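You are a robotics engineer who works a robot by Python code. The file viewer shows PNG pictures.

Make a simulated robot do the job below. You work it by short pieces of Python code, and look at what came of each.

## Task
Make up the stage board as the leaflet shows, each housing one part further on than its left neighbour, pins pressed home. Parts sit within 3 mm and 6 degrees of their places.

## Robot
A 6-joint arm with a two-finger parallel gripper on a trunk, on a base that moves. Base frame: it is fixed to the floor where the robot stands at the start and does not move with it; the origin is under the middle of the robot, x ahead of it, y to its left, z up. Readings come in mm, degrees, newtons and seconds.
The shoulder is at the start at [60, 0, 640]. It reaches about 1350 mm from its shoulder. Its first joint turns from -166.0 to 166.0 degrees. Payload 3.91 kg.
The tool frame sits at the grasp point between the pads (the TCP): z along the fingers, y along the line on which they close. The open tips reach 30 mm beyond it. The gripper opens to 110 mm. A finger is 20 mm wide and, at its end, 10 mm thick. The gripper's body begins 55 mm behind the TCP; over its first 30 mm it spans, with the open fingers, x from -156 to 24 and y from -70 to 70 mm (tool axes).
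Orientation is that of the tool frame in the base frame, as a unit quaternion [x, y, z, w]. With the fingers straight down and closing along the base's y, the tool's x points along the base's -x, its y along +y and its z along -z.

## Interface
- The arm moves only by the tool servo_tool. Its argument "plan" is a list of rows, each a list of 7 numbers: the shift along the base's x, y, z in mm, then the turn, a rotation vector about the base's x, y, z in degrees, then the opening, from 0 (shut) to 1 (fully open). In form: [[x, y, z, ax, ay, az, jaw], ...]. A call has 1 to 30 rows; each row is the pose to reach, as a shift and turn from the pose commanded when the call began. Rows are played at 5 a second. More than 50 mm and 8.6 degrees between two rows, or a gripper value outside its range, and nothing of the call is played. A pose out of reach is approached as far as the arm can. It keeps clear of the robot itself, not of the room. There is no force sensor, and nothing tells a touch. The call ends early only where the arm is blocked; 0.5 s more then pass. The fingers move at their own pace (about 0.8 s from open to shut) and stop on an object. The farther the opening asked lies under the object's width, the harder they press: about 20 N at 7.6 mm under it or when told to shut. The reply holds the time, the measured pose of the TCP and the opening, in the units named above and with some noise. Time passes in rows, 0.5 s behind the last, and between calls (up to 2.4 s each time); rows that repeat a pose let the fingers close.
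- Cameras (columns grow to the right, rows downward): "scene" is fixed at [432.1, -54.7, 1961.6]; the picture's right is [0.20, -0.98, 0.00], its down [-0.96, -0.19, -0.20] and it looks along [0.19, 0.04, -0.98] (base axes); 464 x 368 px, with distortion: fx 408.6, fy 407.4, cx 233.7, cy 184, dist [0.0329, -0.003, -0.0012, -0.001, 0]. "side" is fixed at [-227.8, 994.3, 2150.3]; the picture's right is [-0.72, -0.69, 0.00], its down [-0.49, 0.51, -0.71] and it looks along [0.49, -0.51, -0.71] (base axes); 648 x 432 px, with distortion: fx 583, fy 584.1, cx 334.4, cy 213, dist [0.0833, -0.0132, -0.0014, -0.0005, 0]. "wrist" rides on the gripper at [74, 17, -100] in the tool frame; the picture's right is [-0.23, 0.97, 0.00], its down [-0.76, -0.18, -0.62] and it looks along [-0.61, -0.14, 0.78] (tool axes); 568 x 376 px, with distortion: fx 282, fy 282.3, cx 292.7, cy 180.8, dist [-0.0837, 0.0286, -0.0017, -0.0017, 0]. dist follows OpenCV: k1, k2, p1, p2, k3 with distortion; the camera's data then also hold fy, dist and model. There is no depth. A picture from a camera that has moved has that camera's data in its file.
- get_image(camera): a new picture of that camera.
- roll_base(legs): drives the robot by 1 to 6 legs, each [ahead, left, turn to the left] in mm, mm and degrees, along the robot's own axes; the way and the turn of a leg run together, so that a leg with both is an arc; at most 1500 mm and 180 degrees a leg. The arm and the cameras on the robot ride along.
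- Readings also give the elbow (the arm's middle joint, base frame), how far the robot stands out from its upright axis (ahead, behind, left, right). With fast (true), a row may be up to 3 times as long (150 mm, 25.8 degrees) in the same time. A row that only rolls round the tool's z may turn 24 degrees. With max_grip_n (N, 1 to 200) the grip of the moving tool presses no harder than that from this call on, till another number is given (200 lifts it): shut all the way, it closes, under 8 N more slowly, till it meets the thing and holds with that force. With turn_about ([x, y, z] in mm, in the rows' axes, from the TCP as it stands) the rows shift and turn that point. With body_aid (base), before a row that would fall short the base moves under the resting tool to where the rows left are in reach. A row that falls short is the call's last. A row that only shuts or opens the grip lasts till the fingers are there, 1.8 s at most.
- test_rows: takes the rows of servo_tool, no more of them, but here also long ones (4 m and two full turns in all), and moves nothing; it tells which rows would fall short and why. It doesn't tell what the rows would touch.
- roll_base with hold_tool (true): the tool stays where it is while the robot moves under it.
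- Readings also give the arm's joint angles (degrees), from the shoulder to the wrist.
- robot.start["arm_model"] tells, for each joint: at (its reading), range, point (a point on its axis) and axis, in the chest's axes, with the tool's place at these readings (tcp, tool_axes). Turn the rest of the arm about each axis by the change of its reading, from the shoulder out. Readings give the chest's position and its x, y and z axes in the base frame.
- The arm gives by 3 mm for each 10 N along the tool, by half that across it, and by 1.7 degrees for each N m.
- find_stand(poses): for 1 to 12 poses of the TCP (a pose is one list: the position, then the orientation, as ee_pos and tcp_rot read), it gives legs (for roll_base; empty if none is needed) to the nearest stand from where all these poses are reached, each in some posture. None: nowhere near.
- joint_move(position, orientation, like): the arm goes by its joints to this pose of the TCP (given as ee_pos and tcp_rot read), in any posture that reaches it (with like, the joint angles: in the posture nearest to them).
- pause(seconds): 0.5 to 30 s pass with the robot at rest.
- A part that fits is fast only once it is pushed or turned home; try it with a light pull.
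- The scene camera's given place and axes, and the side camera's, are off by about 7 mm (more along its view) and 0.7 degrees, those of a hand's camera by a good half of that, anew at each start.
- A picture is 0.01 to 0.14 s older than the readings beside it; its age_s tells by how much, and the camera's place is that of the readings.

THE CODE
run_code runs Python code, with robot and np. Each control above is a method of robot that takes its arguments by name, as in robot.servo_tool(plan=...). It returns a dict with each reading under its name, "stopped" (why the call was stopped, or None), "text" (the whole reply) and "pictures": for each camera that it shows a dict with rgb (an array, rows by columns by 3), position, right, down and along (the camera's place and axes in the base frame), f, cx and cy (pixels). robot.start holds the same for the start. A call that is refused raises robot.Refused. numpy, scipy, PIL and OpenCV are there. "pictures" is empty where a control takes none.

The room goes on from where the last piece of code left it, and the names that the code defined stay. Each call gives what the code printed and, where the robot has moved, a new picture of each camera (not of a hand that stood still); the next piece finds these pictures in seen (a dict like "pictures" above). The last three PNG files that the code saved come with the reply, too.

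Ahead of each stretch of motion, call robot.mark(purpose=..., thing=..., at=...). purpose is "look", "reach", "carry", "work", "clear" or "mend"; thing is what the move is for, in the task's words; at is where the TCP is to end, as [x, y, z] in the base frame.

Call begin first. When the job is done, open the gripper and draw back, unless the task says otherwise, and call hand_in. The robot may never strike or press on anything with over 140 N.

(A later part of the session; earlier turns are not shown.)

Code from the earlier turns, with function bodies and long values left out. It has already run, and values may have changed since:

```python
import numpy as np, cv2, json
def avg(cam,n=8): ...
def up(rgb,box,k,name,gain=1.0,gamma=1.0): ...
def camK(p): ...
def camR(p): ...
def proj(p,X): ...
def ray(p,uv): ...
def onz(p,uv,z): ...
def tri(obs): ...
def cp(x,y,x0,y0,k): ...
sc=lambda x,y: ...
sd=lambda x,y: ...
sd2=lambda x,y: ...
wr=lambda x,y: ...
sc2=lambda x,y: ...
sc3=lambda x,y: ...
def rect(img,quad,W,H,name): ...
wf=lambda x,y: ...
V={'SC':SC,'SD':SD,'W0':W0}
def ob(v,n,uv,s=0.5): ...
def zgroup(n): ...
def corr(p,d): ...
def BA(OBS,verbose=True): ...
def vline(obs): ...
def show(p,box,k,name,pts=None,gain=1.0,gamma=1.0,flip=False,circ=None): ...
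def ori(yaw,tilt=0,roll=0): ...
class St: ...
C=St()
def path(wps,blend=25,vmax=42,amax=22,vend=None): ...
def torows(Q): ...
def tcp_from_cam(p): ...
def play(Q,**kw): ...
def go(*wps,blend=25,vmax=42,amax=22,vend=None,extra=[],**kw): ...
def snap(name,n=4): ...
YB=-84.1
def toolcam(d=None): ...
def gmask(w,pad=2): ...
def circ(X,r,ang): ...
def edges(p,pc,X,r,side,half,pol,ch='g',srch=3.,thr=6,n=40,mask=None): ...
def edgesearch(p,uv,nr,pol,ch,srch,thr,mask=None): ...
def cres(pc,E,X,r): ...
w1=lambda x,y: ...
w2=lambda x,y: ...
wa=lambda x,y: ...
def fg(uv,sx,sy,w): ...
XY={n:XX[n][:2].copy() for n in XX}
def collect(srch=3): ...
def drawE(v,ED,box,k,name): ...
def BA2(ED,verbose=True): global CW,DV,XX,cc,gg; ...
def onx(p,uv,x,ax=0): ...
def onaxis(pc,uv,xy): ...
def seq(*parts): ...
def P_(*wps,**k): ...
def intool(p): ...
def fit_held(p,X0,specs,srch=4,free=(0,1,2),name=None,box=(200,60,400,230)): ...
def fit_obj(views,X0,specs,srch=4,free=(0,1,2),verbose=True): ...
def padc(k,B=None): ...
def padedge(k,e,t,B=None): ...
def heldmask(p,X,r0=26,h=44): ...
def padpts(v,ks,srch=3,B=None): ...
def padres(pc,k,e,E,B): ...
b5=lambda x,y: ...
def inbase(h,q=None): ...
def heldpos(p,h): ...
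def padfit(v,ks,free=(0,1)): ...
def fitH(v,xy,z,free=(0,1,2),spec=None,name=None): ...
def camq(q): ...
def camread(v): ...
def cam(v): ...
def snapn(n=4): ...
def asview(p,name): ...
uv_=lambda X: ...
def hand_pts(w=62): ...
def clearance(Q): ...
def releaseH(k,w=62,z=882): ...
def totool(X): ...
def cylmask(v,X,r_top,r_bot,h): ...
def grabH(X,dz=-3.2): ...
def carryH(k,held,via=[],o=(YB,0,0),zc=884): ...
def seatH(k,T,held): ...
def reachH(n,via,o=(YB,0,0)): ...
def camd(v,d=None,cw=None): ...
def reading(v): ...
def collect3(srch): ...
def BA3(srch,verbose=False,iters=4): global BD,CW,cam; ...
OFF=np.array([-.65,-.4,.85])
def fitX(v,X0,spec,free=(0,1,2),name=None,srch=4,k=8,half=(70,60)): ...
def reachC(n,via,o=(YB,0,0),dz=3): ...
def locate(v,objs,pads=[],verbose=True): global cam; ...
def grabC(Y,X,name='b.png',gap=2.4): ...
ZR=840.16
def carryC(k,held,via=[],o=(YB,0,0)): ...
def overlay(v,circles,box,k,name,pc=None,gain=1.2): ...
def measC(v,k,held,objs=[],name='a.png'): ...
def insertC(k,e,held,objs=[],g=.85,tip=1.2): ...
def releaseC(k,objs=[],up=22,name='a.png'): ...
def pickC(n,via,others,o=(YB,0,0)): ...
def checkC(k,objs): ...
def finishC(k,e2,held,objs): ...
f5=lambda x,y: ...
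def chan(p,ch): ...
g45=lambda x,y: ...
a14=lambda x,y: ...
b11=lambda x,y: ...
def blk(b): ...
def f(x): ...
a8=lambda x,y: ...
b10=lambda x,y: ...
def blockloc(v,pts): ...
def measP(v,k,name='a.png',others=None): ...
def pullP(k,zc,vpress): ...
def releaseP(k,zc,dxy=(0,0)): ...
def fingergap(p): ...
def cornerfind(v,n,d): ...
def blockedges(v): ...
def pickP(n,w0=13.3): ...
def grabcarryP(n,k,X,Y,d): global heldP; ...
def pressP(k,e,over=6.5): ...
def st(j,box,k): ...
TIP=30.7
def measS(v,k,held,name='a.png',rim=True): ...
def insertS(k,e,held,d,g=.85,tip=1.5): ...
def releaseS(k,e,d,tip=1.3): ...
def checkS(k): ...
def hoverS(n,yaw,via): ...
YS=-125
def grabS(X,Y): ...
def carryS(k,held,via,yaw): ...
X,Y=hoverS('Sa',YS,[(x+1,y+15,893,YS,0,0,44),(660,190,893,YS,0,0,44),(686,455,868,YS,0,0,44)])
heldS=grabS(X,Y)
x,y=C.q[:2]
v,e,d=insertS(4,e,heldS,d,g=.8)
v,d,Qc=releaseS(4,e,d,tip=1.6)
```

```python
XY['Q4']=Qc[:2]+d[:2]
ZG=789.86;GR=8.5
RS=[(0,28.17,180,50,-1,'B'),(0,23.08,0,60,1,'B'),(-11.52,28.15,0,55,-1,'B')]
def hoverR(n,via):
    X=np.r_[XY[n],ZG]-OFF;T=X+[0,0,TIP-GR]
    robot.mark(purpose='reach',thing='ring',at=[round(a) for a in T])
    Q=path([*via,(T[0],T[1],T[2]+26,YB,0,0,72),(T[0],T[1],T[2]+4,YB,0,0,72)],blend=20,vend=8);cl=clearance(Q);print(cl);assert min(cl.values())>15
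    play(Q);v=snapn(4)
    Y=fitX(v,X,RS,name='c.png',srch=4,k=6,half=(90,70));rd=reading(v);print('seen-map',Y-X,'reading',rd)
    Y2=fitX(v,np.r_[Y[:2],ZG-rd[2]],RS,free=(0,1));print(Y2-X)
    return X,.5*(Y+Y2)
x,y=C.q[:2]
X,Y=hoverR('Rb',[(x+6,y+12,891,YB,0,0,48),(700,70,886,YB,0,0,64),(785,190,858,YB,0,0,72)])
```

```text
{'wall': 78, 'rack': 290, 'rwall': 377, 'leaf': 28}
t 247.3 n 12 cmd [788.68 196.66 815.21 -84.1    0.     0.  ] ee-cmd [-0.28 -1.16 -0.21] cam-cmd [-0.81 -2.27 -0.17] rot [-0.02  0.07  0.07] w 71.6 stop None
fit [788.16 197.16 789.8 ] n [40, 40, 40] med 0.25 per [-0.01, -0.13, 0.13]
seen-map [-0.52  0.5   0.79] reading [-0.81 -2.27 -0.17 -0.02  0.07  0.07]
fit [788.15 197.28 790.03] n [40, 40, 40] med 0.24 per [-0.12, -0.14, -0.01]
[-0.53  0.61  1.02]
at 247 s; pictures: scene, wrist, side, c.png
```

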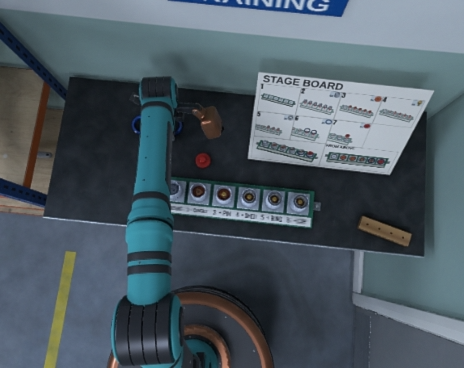

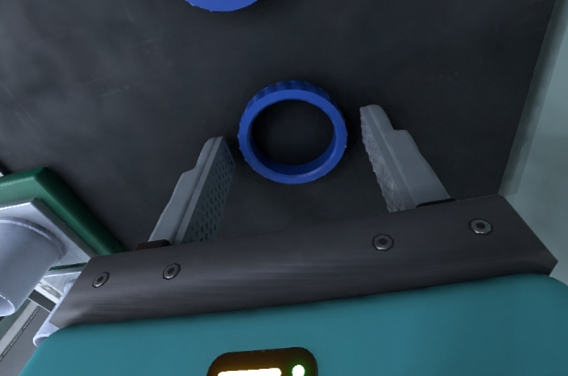

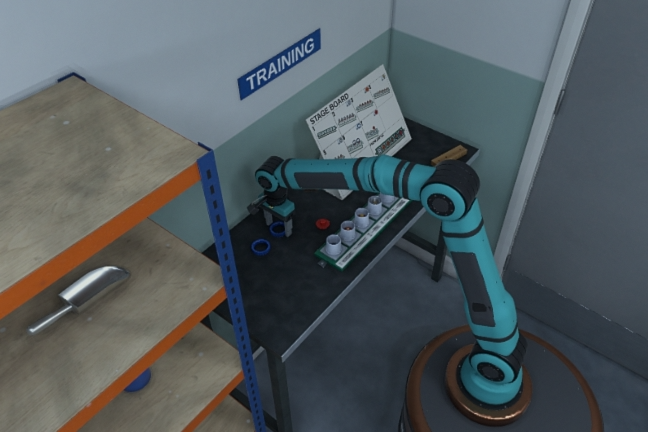

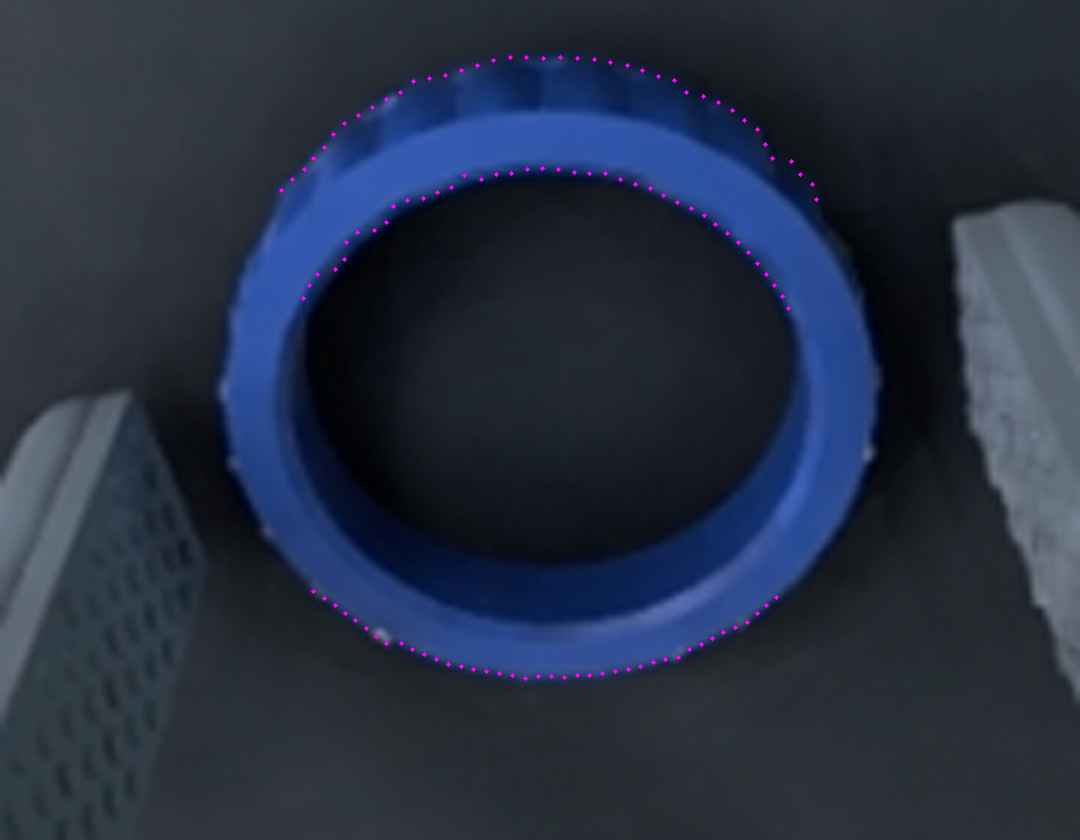

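```python
RH=[(0,28.17,180,35,-1,'B'),(0,23.08,0,55,1,'B'),(-11.52,28.15,0,45,-1,'B')]
def grabR(X,Y):
    T=X+.85*(Y-X)+[0,0,TIP-GR];o=C.q[3:].copy()
    r=play(seq(P_((*T,*o,69),amax=4),('jaw',0)));assert 52<r['width']<58;v=snapn(4)
    h0=fit_held(V[v],[0,0,-(TIP-GR)],RH,srch=3,name='c.png',box=(210,65,380,200));print(h0,'z from reading',ZG-C.q[2]-reading(v)[2])
    return h0
def measR(v,k,held,name='a.png'):
    Y=C.q[:3]+inbase(held);V[v]['mask']=cylmask(v,Y,28.5,28.5,11.6)
    objs=['Q%d'%j for j in range(max(1,k-2),min(6,k+1)+1) if j!=k]
    d=locate(v,objs,list(range(max(1,k-2),min(6,k+1)+1)));Qc=np.r_[XY['Q%d'%k],ZR]-d[:3]
    e=Y-Qc;print('ring top minus rim centre',e,'true tcp',C.q[:3]+d[:3])
    overlay(v,[(Qc,19.87,(0,255,0)),(Qc,21.82,(0,255,0)),(Qc-[0,0,1.1],14.92,(255,255,0)),(Y,23.08,(255,0,255)),(Y,28.17,(255,0,255)),(Y-[0,0,11.52],22.6,(0,255,255))],(225,65,365,200),8,name,gain=1.4)
    return e,d
def carryR(k,held,via):
    H=np.r_[XY['Q%d'%k],ZR+11.5+3]-OFF-inbase(held,np.r_[0,0,0,YB,0,0])
    robot.mark(purpose='carry',thing='ring',at=[round(H[0]),round(H[1]),834])
    Q=path([*via,(H[0],H[1],894,YB,0,0,0),(*H,YB,0,0,0)],blend=18,vend=7);cl=clearance(Q);print(cl);assert min(cl.values())>15
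    play(Q);v=snapn(6)
    print('held now',fit_held(V[v],held,RH,srch=2,free=(0,1)))
    return (v,)+measR(v,k,held)
heldR=grabR(X,Y);x,y=C.q[:2]
v,e,d=carryR(5,heldR,[(x-2,y-2,850,YB,0,0,0),(720,90,893,YB,0,0,0),(660,-50,895,YB,0,0,0)])
```

```text
t 248.6 n 3 cmd [788.23 197.13 811.98 -84.1    0.     0.  ] ee-cmd [ 0.77  0.07 -0.78] cam-cmd [ 0.2  -0.88  0.3 ] rot [-0.21 -0.01  0.08] w 56.2 stop None
fit [ -0.08   0.3  -22.51] n [40, 40, 39] med 0.22 per [-0.0, -0.25, 0.12]
[ -0.08   0.3  -22.51] z from reading -22.420956377271523
{'wall': 79, 'rack': 290, 'rwall': 298, 'leaf': 31}
t 252.7 n 14 cmd [ 623.73 -142.06  876.32  -84.1     0.      0.  ] ee-cmd [-1.83  0.06 -0.92] cam-cmd [-2.46  0.66 -0.26] rot [-0.14 -0.13  0.04] w 56.2 stop None
fit [  0.66   0.08 -22.51] n [26, 38, 28] med 0.44 per [-0.87, -0.36, 0.24]
held now [  0.66   0.08 -22.51]
locate W114 [-1.3   0.47  0.13 -0.07 -0.1   0.1 ] reading [-2.46  0.66 -0.26 -0.14 -0.13  0.04]
ring top minus rim centre [-0.65  0.87 13.78] true tcp [ 622.43 -141.59  876.45]
at 253 s; pictures: scene, wrist, side, c.png, a.png
```

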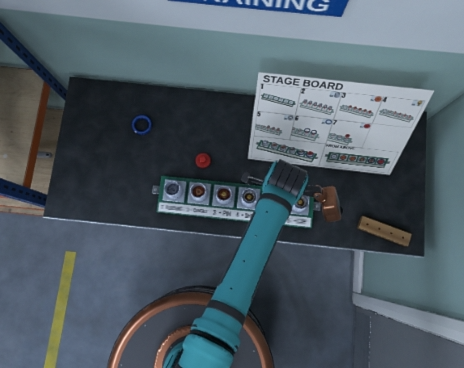

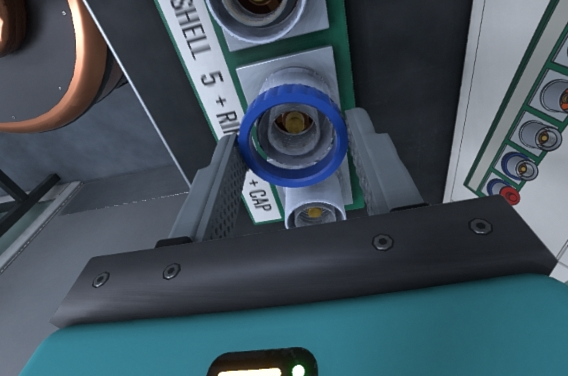

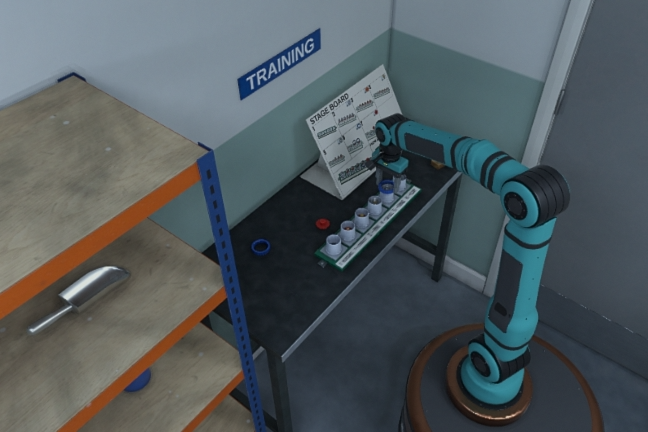

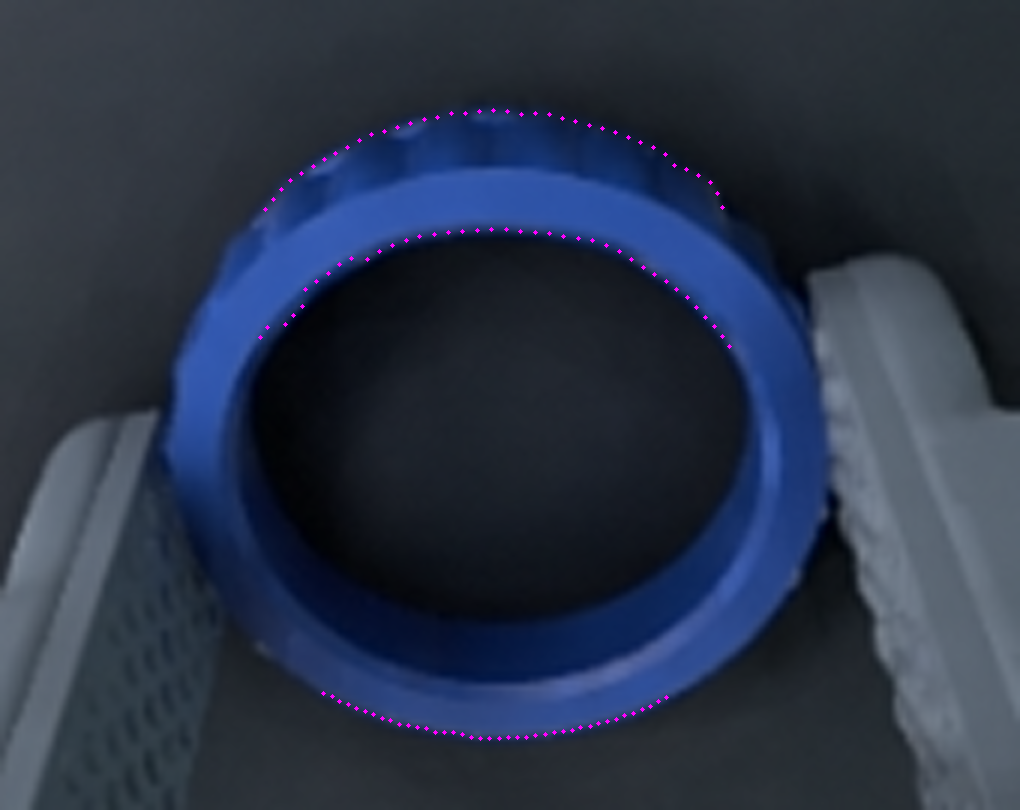

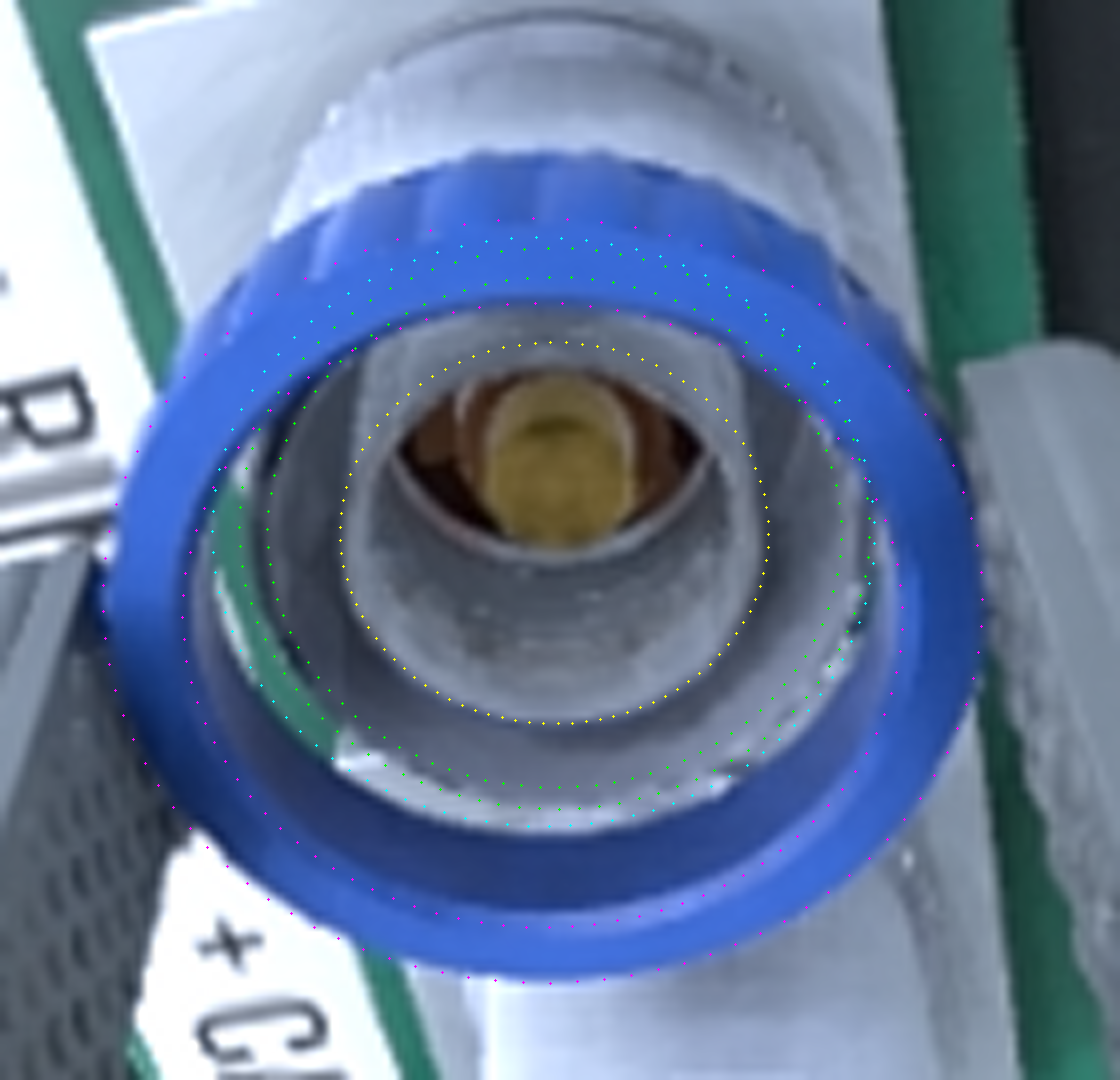

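```python
def startR(k,e,held,g=.75):
    x,y=C.q[:2]-g*e[:2];z0=C.q[2];z1=z0-e[2]+1
    play([np.array([x,y,z0+(z1-z0)*f,YB,0,0,0]) for f in(.04,.25,.62,1)])
    v=snapn(6);print('held now',fit_held(V[v],held,RH,srch=2,free=(0,1)));return (v,)+measR(v,k,held,'b.png')
v,e,d=startR(5,e,heldR)
```

```text
t 253.9 n 4 cmd [ 624.21 -142.71  863.54  -84.1     0.      0.  ] ee-cmd [-0.81 -2.59  0.16] cam-cmd [-0.2 -0.3 -0.4] rot [ 0.03 -0.13  0.07] w 56.2 stop None
fit [  0.54   0.47 -22.51] n [27, 40, 28] med 0.5 per [-0.34, -0.22, 0.45]
held now [  0.54   0.47 -22.51]
locate W115 [-0.05 -1.3   0.85  0.02 -0.1   0.11] reading [-0.2  -0.3  -0.4   0.03 -0.13  0.07]
ring top minus rim centre [ 1.09 -1.55  1.72] true tcp [ 624.16 -144.01  864.4 ]
at 254 s; pictures: scene, wrist, side, b.png
```

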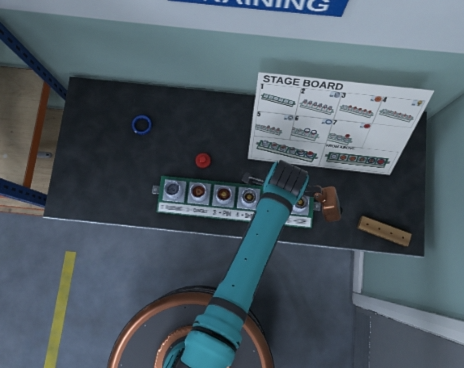

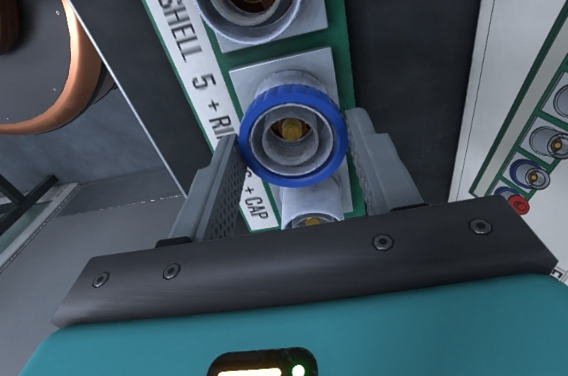

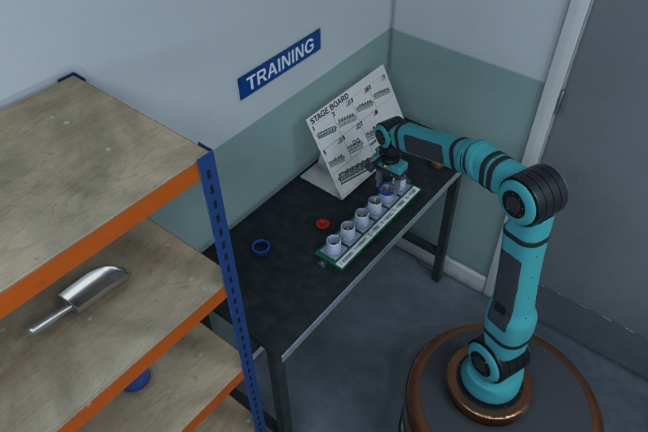

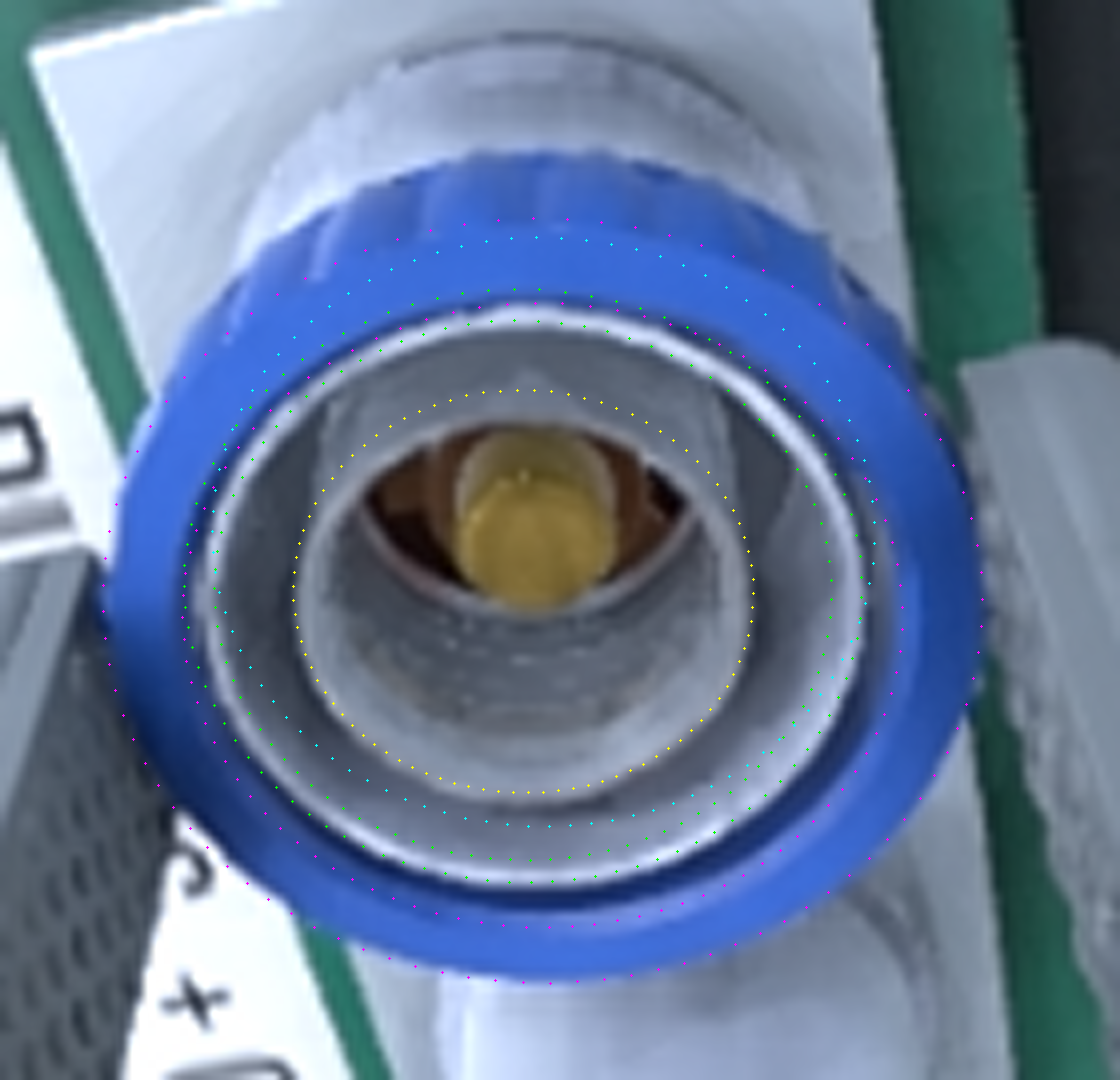

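```python
def downR(k,e,held,d,g=.55,zb=799.5):
    ep=e[:2]+XY['Q%d'%k]-padc(k)[:2];dxy=-g*.5*(e[:2]+ep);z0=C.q[2];z1=zb+11.5-held[2]-.85
    play([np.array([*(C.q[:2]+dxy*min(1,f*4)),z0+(z1-z0)*f,YB,0,0,0]) for f in(.07,.26,.5,.73,.9,.98,1)])
    v=snapn(6);print('held now',fit_held(V[v],held,RH,srch=2,free=(0,1)));return (v,)+measR(v,k,held,'b.png')
v,e,d=downR(5,e,heldR,d)
```

```text
t 255.6 n 7 cmd [ 623.52 -142.    832.66  -84.1     0.      0.  ] ee-cmd [-0.52 -1.1   2.54] cam-cmd [ 0.69 -1.33  0.76] rot [-0.09 -0.    0.09] w 56.2 stop None
fit [  0.61  -0.08 -22.51] n [40] med 0.24 per [0.01]
held now [  0.61  -0.08 -22.51]
locate W116 [ 0.43 -0.84  1.37 -0.09 -0.03  0.09] reading [ 0.69 -1.33  0.76 -0.09 -0.    0.09]
ring top minus rim centre [  0.88  -0.38 -28.64] true tcp [ 623.96 -142.84  834.03]
at 256 s; pictures: scene, wrist, side, b.png
```

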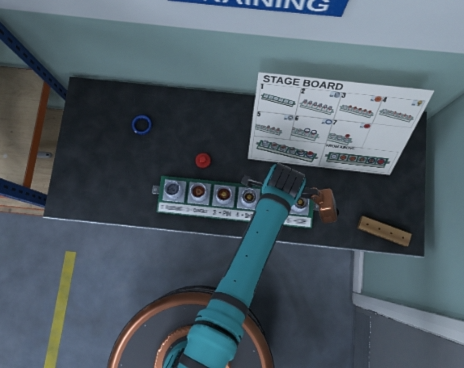

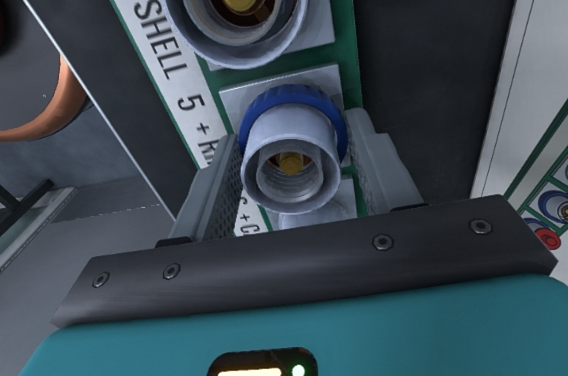

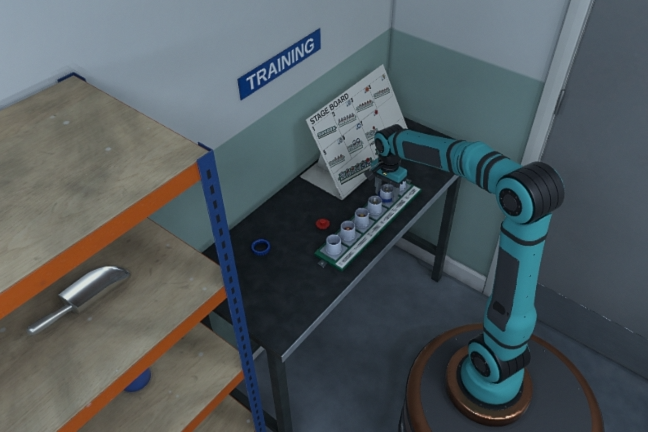

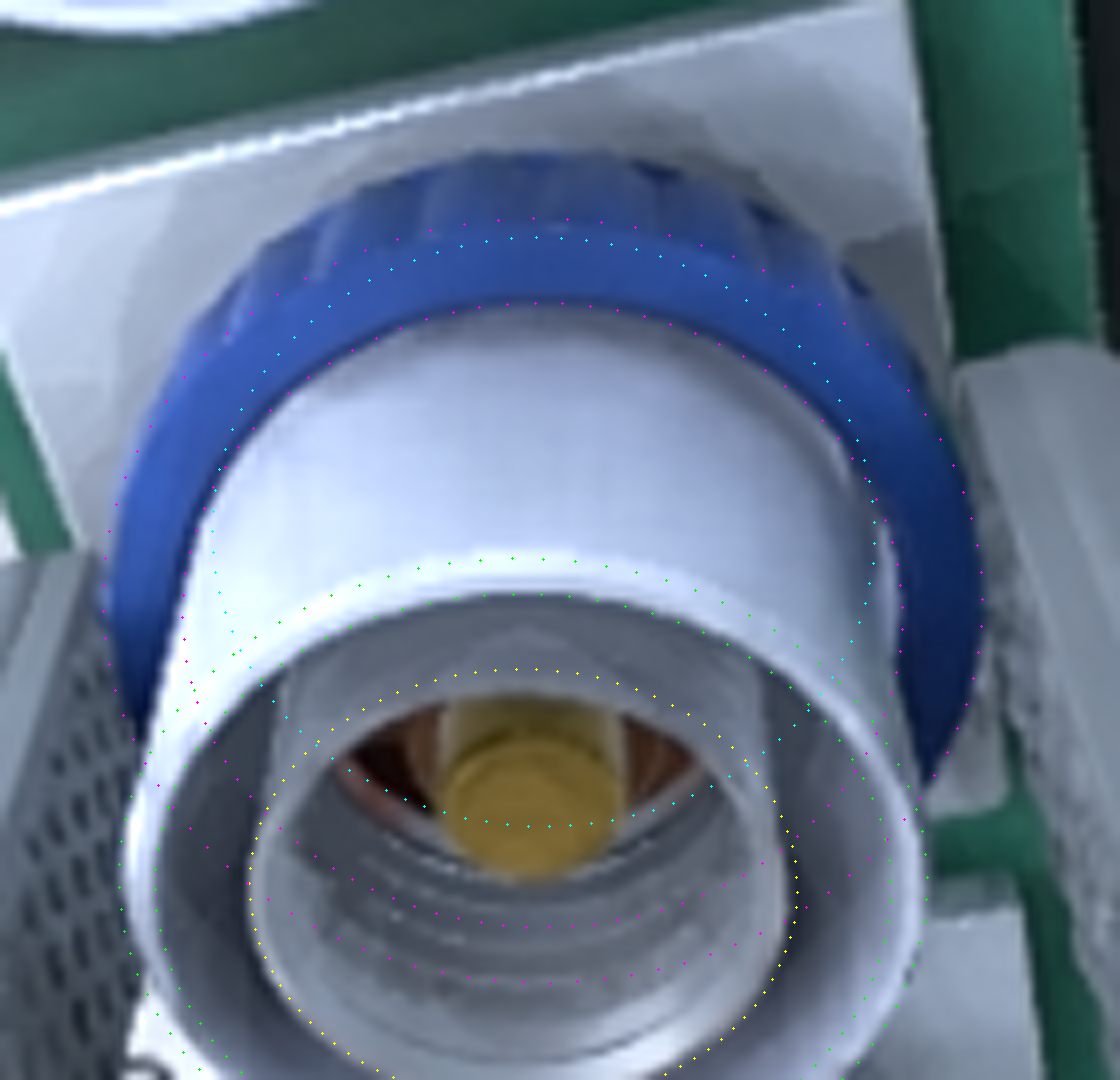

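```python
def releaseR(k,zt=878):
    x,y,z=C.q[:3];robot.mark(purpose='clear',thing='ring',at=[round(x),round(y),zt])
    play([np.array([x,y,z,YB,0,0,68])]+[np.array([x,y,z+(zt-z)*f,YB,0,0,j]) for f,j in((.08,70),(.35,72),(.72,72),(1,72))])
    return checkR(k)
def checkR(k):
    v=snapn(6);objs=['Q%d'%j for j in range(max(1,k-2),min(6,k+1)+1) if j!=k]
    d=locate(v,objs,list(range(max(1,k-2),min(6,k+1)+1)))
    Qc=fitX(v,np.r_[XY['Q%d'%k],ZR]-d[:3],[(0,19.87,0,70,1,'g')],free=(0,1),srch=2.5);print('rim-map',Qc[:2]+d[:2]-XY['Q%d'%k],'rel pad',Qc[:2]+d[:2]-padc(k)[:2])
    R=fitX(v,Qc-[0,0,29.2],[(-11.52,28.15,0,75,-1,'B')],free=(0,1),srch=3);print('ring - rim',R-Qc)
    overlay(v,[(Qc,19.87,(0,255,0)),(Qc-[0,0,1.1],14.92,(255,255,0)),(Qc-[0,0,29.2],28.17,(255,0,255)),(Qc-[0,0,40.7],28.17,(0,255,255))],(235,55,355,175),9,'b.png',gain=1.4)
    return v,d,Qc
v,d,Qc=releaseR(5)
```

```text
t 257.3 n 5 cmd [ 623.52 -142.    878.    -84.1     0.      0.  ] ee-cmd [-2.12  0.8   1.2 ] cam-cmd [-1.05 -0.17  1.83] rot [0.06 0.07 0.15] w 72.1 stop None
locate W117 [-1.11  0.61  1.41  0.04  0.04  0.12] reading [-1.05 -0.17  1.83  0.06  0.07  0.15]
fit [ 624.26 -143.24  838.75] n [40] med 0.13 per [-0.01]
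rim-map [ 0.36 -0.06] rel pad [0.69 0.44]
fit [ 623.88 -144.16  809.55] n [20] med 0.3 per [0.06]
ring - rim [ -0.39  -0.92 -29.2 ]
at 257 s; pictures: scene, wrist, side, b.png
```

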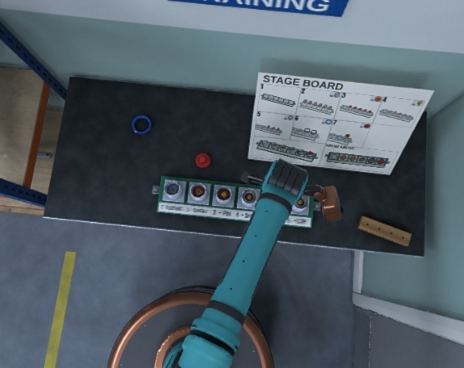

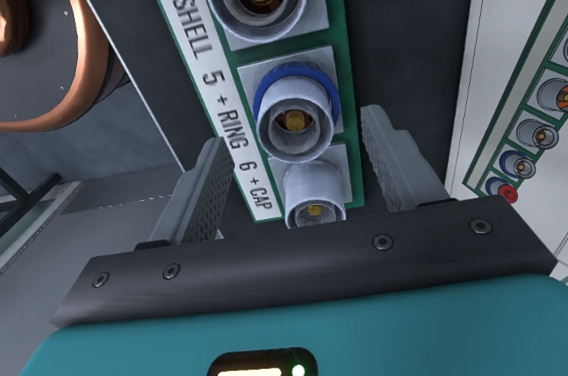

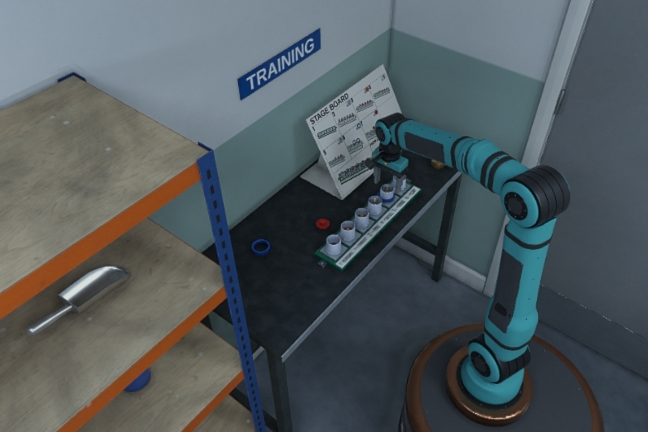

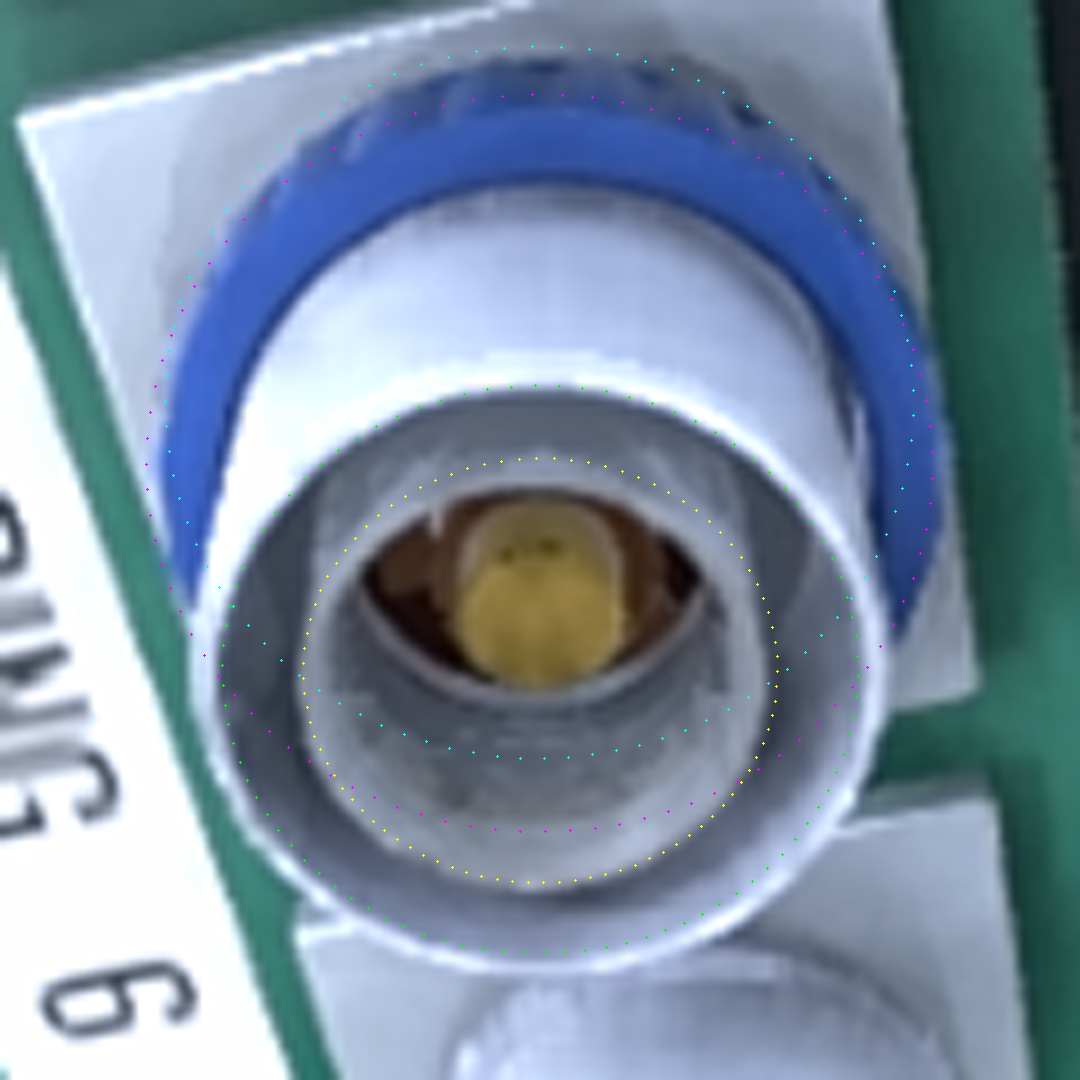

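```python
XY['Q5']=Qc[:2]+d[:2];x,y=C.q[:2]
X,Y=hoverR('Ra',[(x+2,y+18,889,YB,0,0,72),(680,90,886,YB,0,0,72),(769,278,858,YB,0,0,72)])
```

```text
{'wall': 85, 'rack': 198, 'rwall': 308, 'leaf': 52}
t 261.6 n 16 cmd [772.1  287.4  815.21 -84.1    0.     0.  ] ee-cmd [-0.1  -2.1   1.09] cam-cmd [-0.52 -1.15  0.36] rot [-0.04  0.09  0.18] w 72.1 stop None
fit [771.4  288.35 789.44] n [40, 40, 37] med 0.23 per [-0.0, -0.23, 0.09]
seen-map [-0.7   0.95  0.43] reading [-0.52 -1.15  0.36 -0.04  0.09  0.18]
fit [771.4  288.38 789.5 ] n [40, 40, 37] med 0.23 per [0.01, -0.21, 0.1]
[-0.7   0.98  0.49]
at 262 s; pictures: scene, wrist, side, c.png
```

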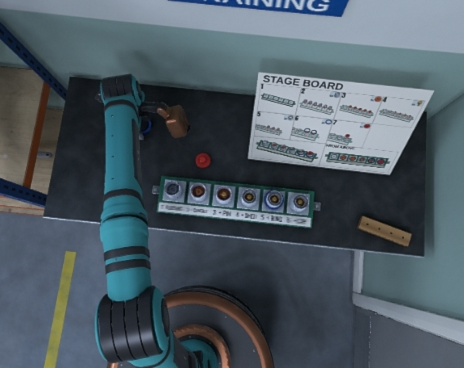

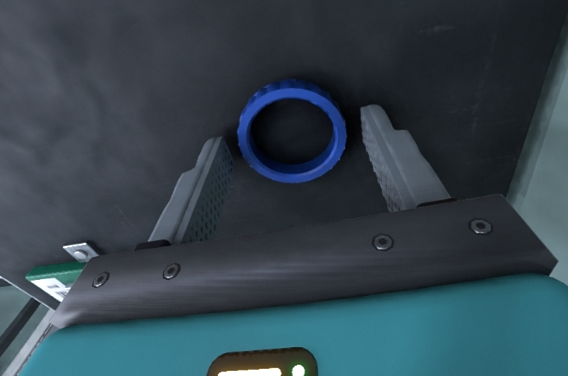

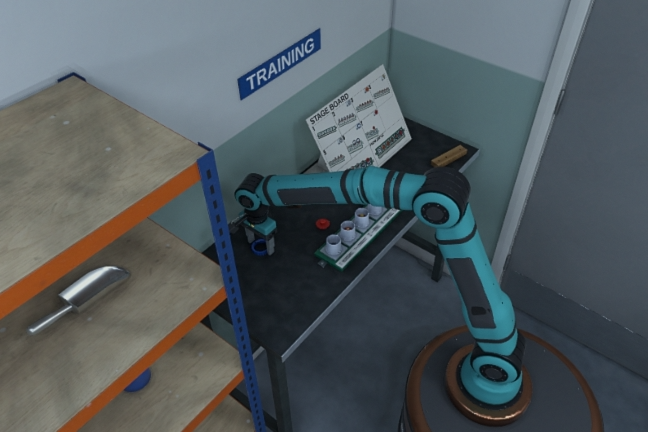

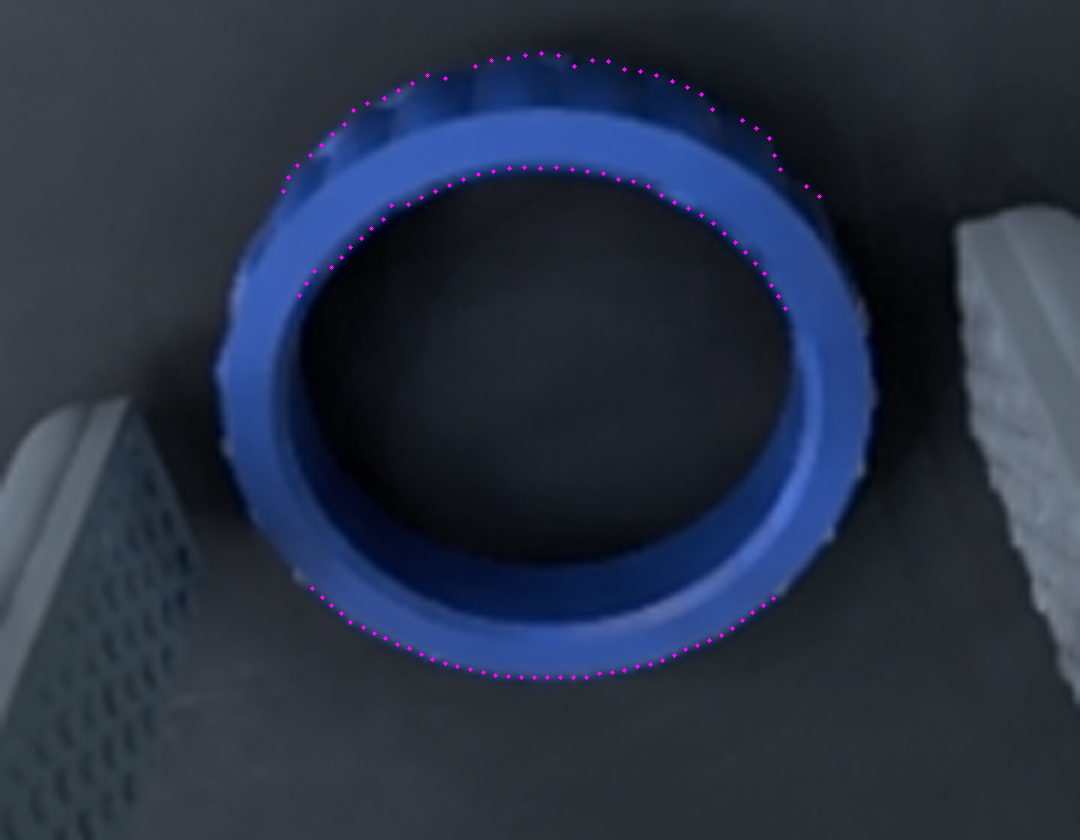

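```python
heldR=grabR(X,Y);x,y=C.q[:2]
v,e,d=carryR(6,heldR,[(x-2,y-2,850,YB,0,0,0),(715,150,893,YB,0,0,0),(655,-80,895,YB,0,0,0)])
```

```text
t 263.0 n 3 cmd [771.51 288.22 811.6  -84.1    0.     0.  ] ee-cmd [-0.61 -1.52  1.  ] cam-cmd [-0.95 -1.21  1.75] rot [-0.25  0.15  0.02] w 55.5 stop None
fit [ -0.42   0.27 -22.32] n [40, 40, 39] med 0.13 per [0.01, -0.12, 0.01]
[ -0.42   0.27 -22.32] z from reading -23.48968426756096
{'wall': 87, 'rack': 198, 'rwall': 226, 'leaf': 59}
t 267.7 n 18 cmd [ 630.36 -214.17  876.13  -84.1     0.      0.  ] ee-cmd [-2.66 -2.43  1.07] cam-cmd [-1.15 -2.67  0.62] rot [-0.1   0.12  0.1 ] w 55.5 stop None
fit [ -0.14   0.76 -22.32] n [40, 33, 19] med 0.35 per [0.27, -0.03, 0.46]
held now [ -0.14   0.76 -22.32]
locate W120 [-1.16 -2.51  1.06 -0.08  0.1   0.07] reading [-1.15 -2.67  0.62 -0.1   0.12  0.1 ]
ring top minus rim centre [-0.51 -2.11 14.71] true tcp [ 629.2  -216.69  877.18]
at 268 s; pictures: scene, wrist, side, c.png, a.png
```

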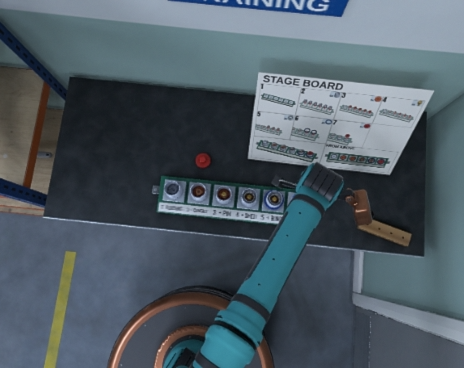

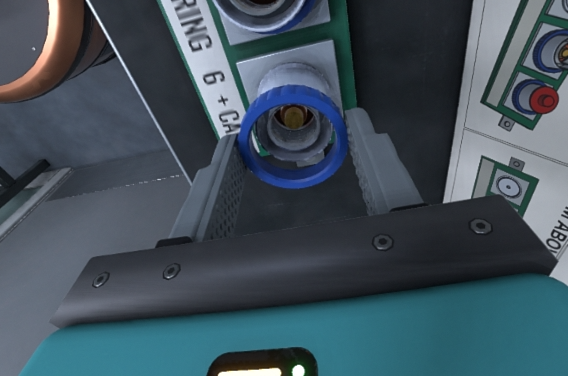

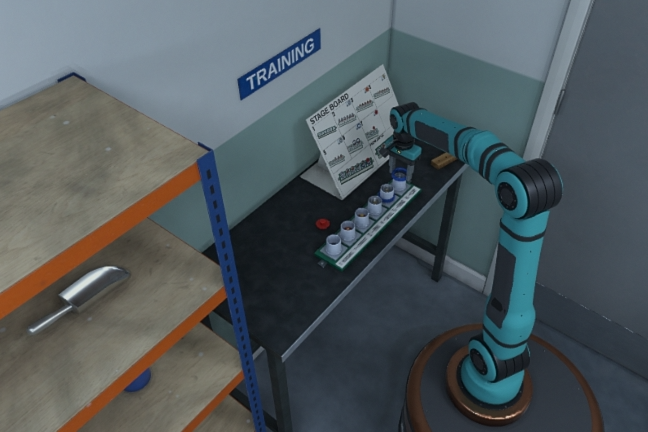

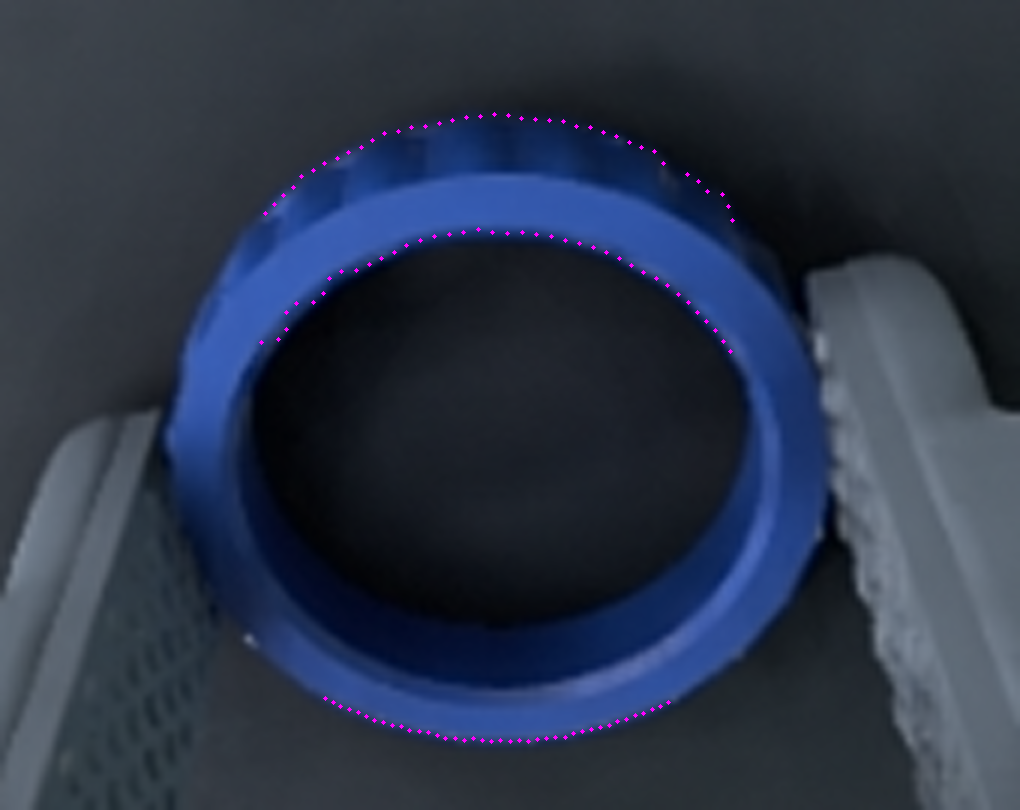

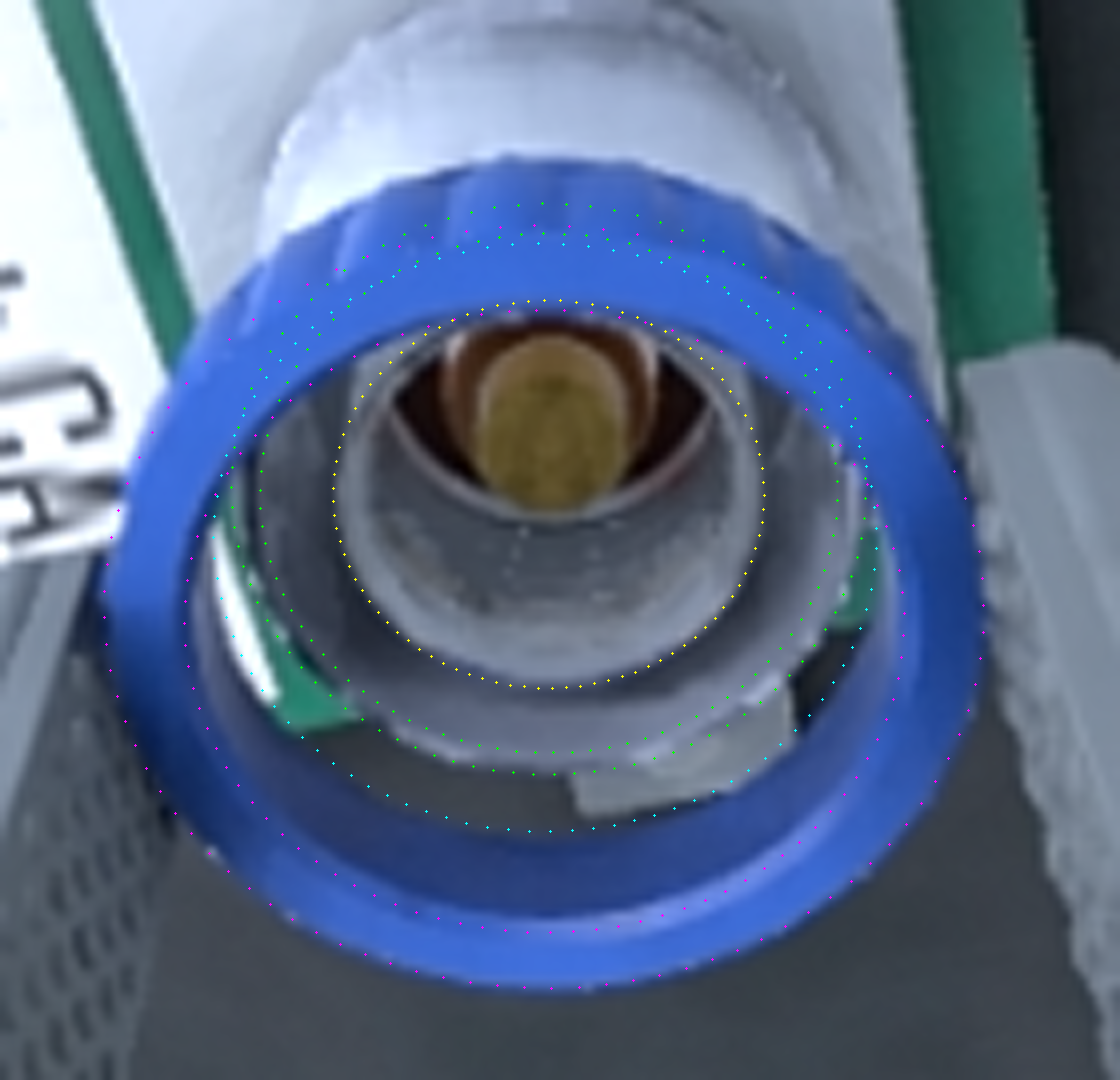

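```python
v,e,d=startR(6,e,heldR,g=.8)
```

```text
t 268.9 n 4 cmd [ 630.77 -212.48  862.42  -84.1     0.      0.  ] ee-cmd [-2.77 -1.72 -0.02] cam-cmd [-1.83 -0.19  0.23] rot [-0.17  0.14  0.07] w 55.5 stop None
fit [  0.47   0.44 -22.32] n [7, 40, 24] med 0.3 per [1.2, -0.04, 0.18]
held now [  0.47   0.44 -22.32]
locate W121 [-1.47 -1.09  0.37 -0.13  0.11  0.06] reading [-1.83 -0.19  0.23 -0.17  0.14  0.07]
ring top minus rim centre [-0.41  1.    0.31] true tcp [ 629.3  -213.57  862.79]
at 269 s; pictures: scene, wrist, side, b.png
```

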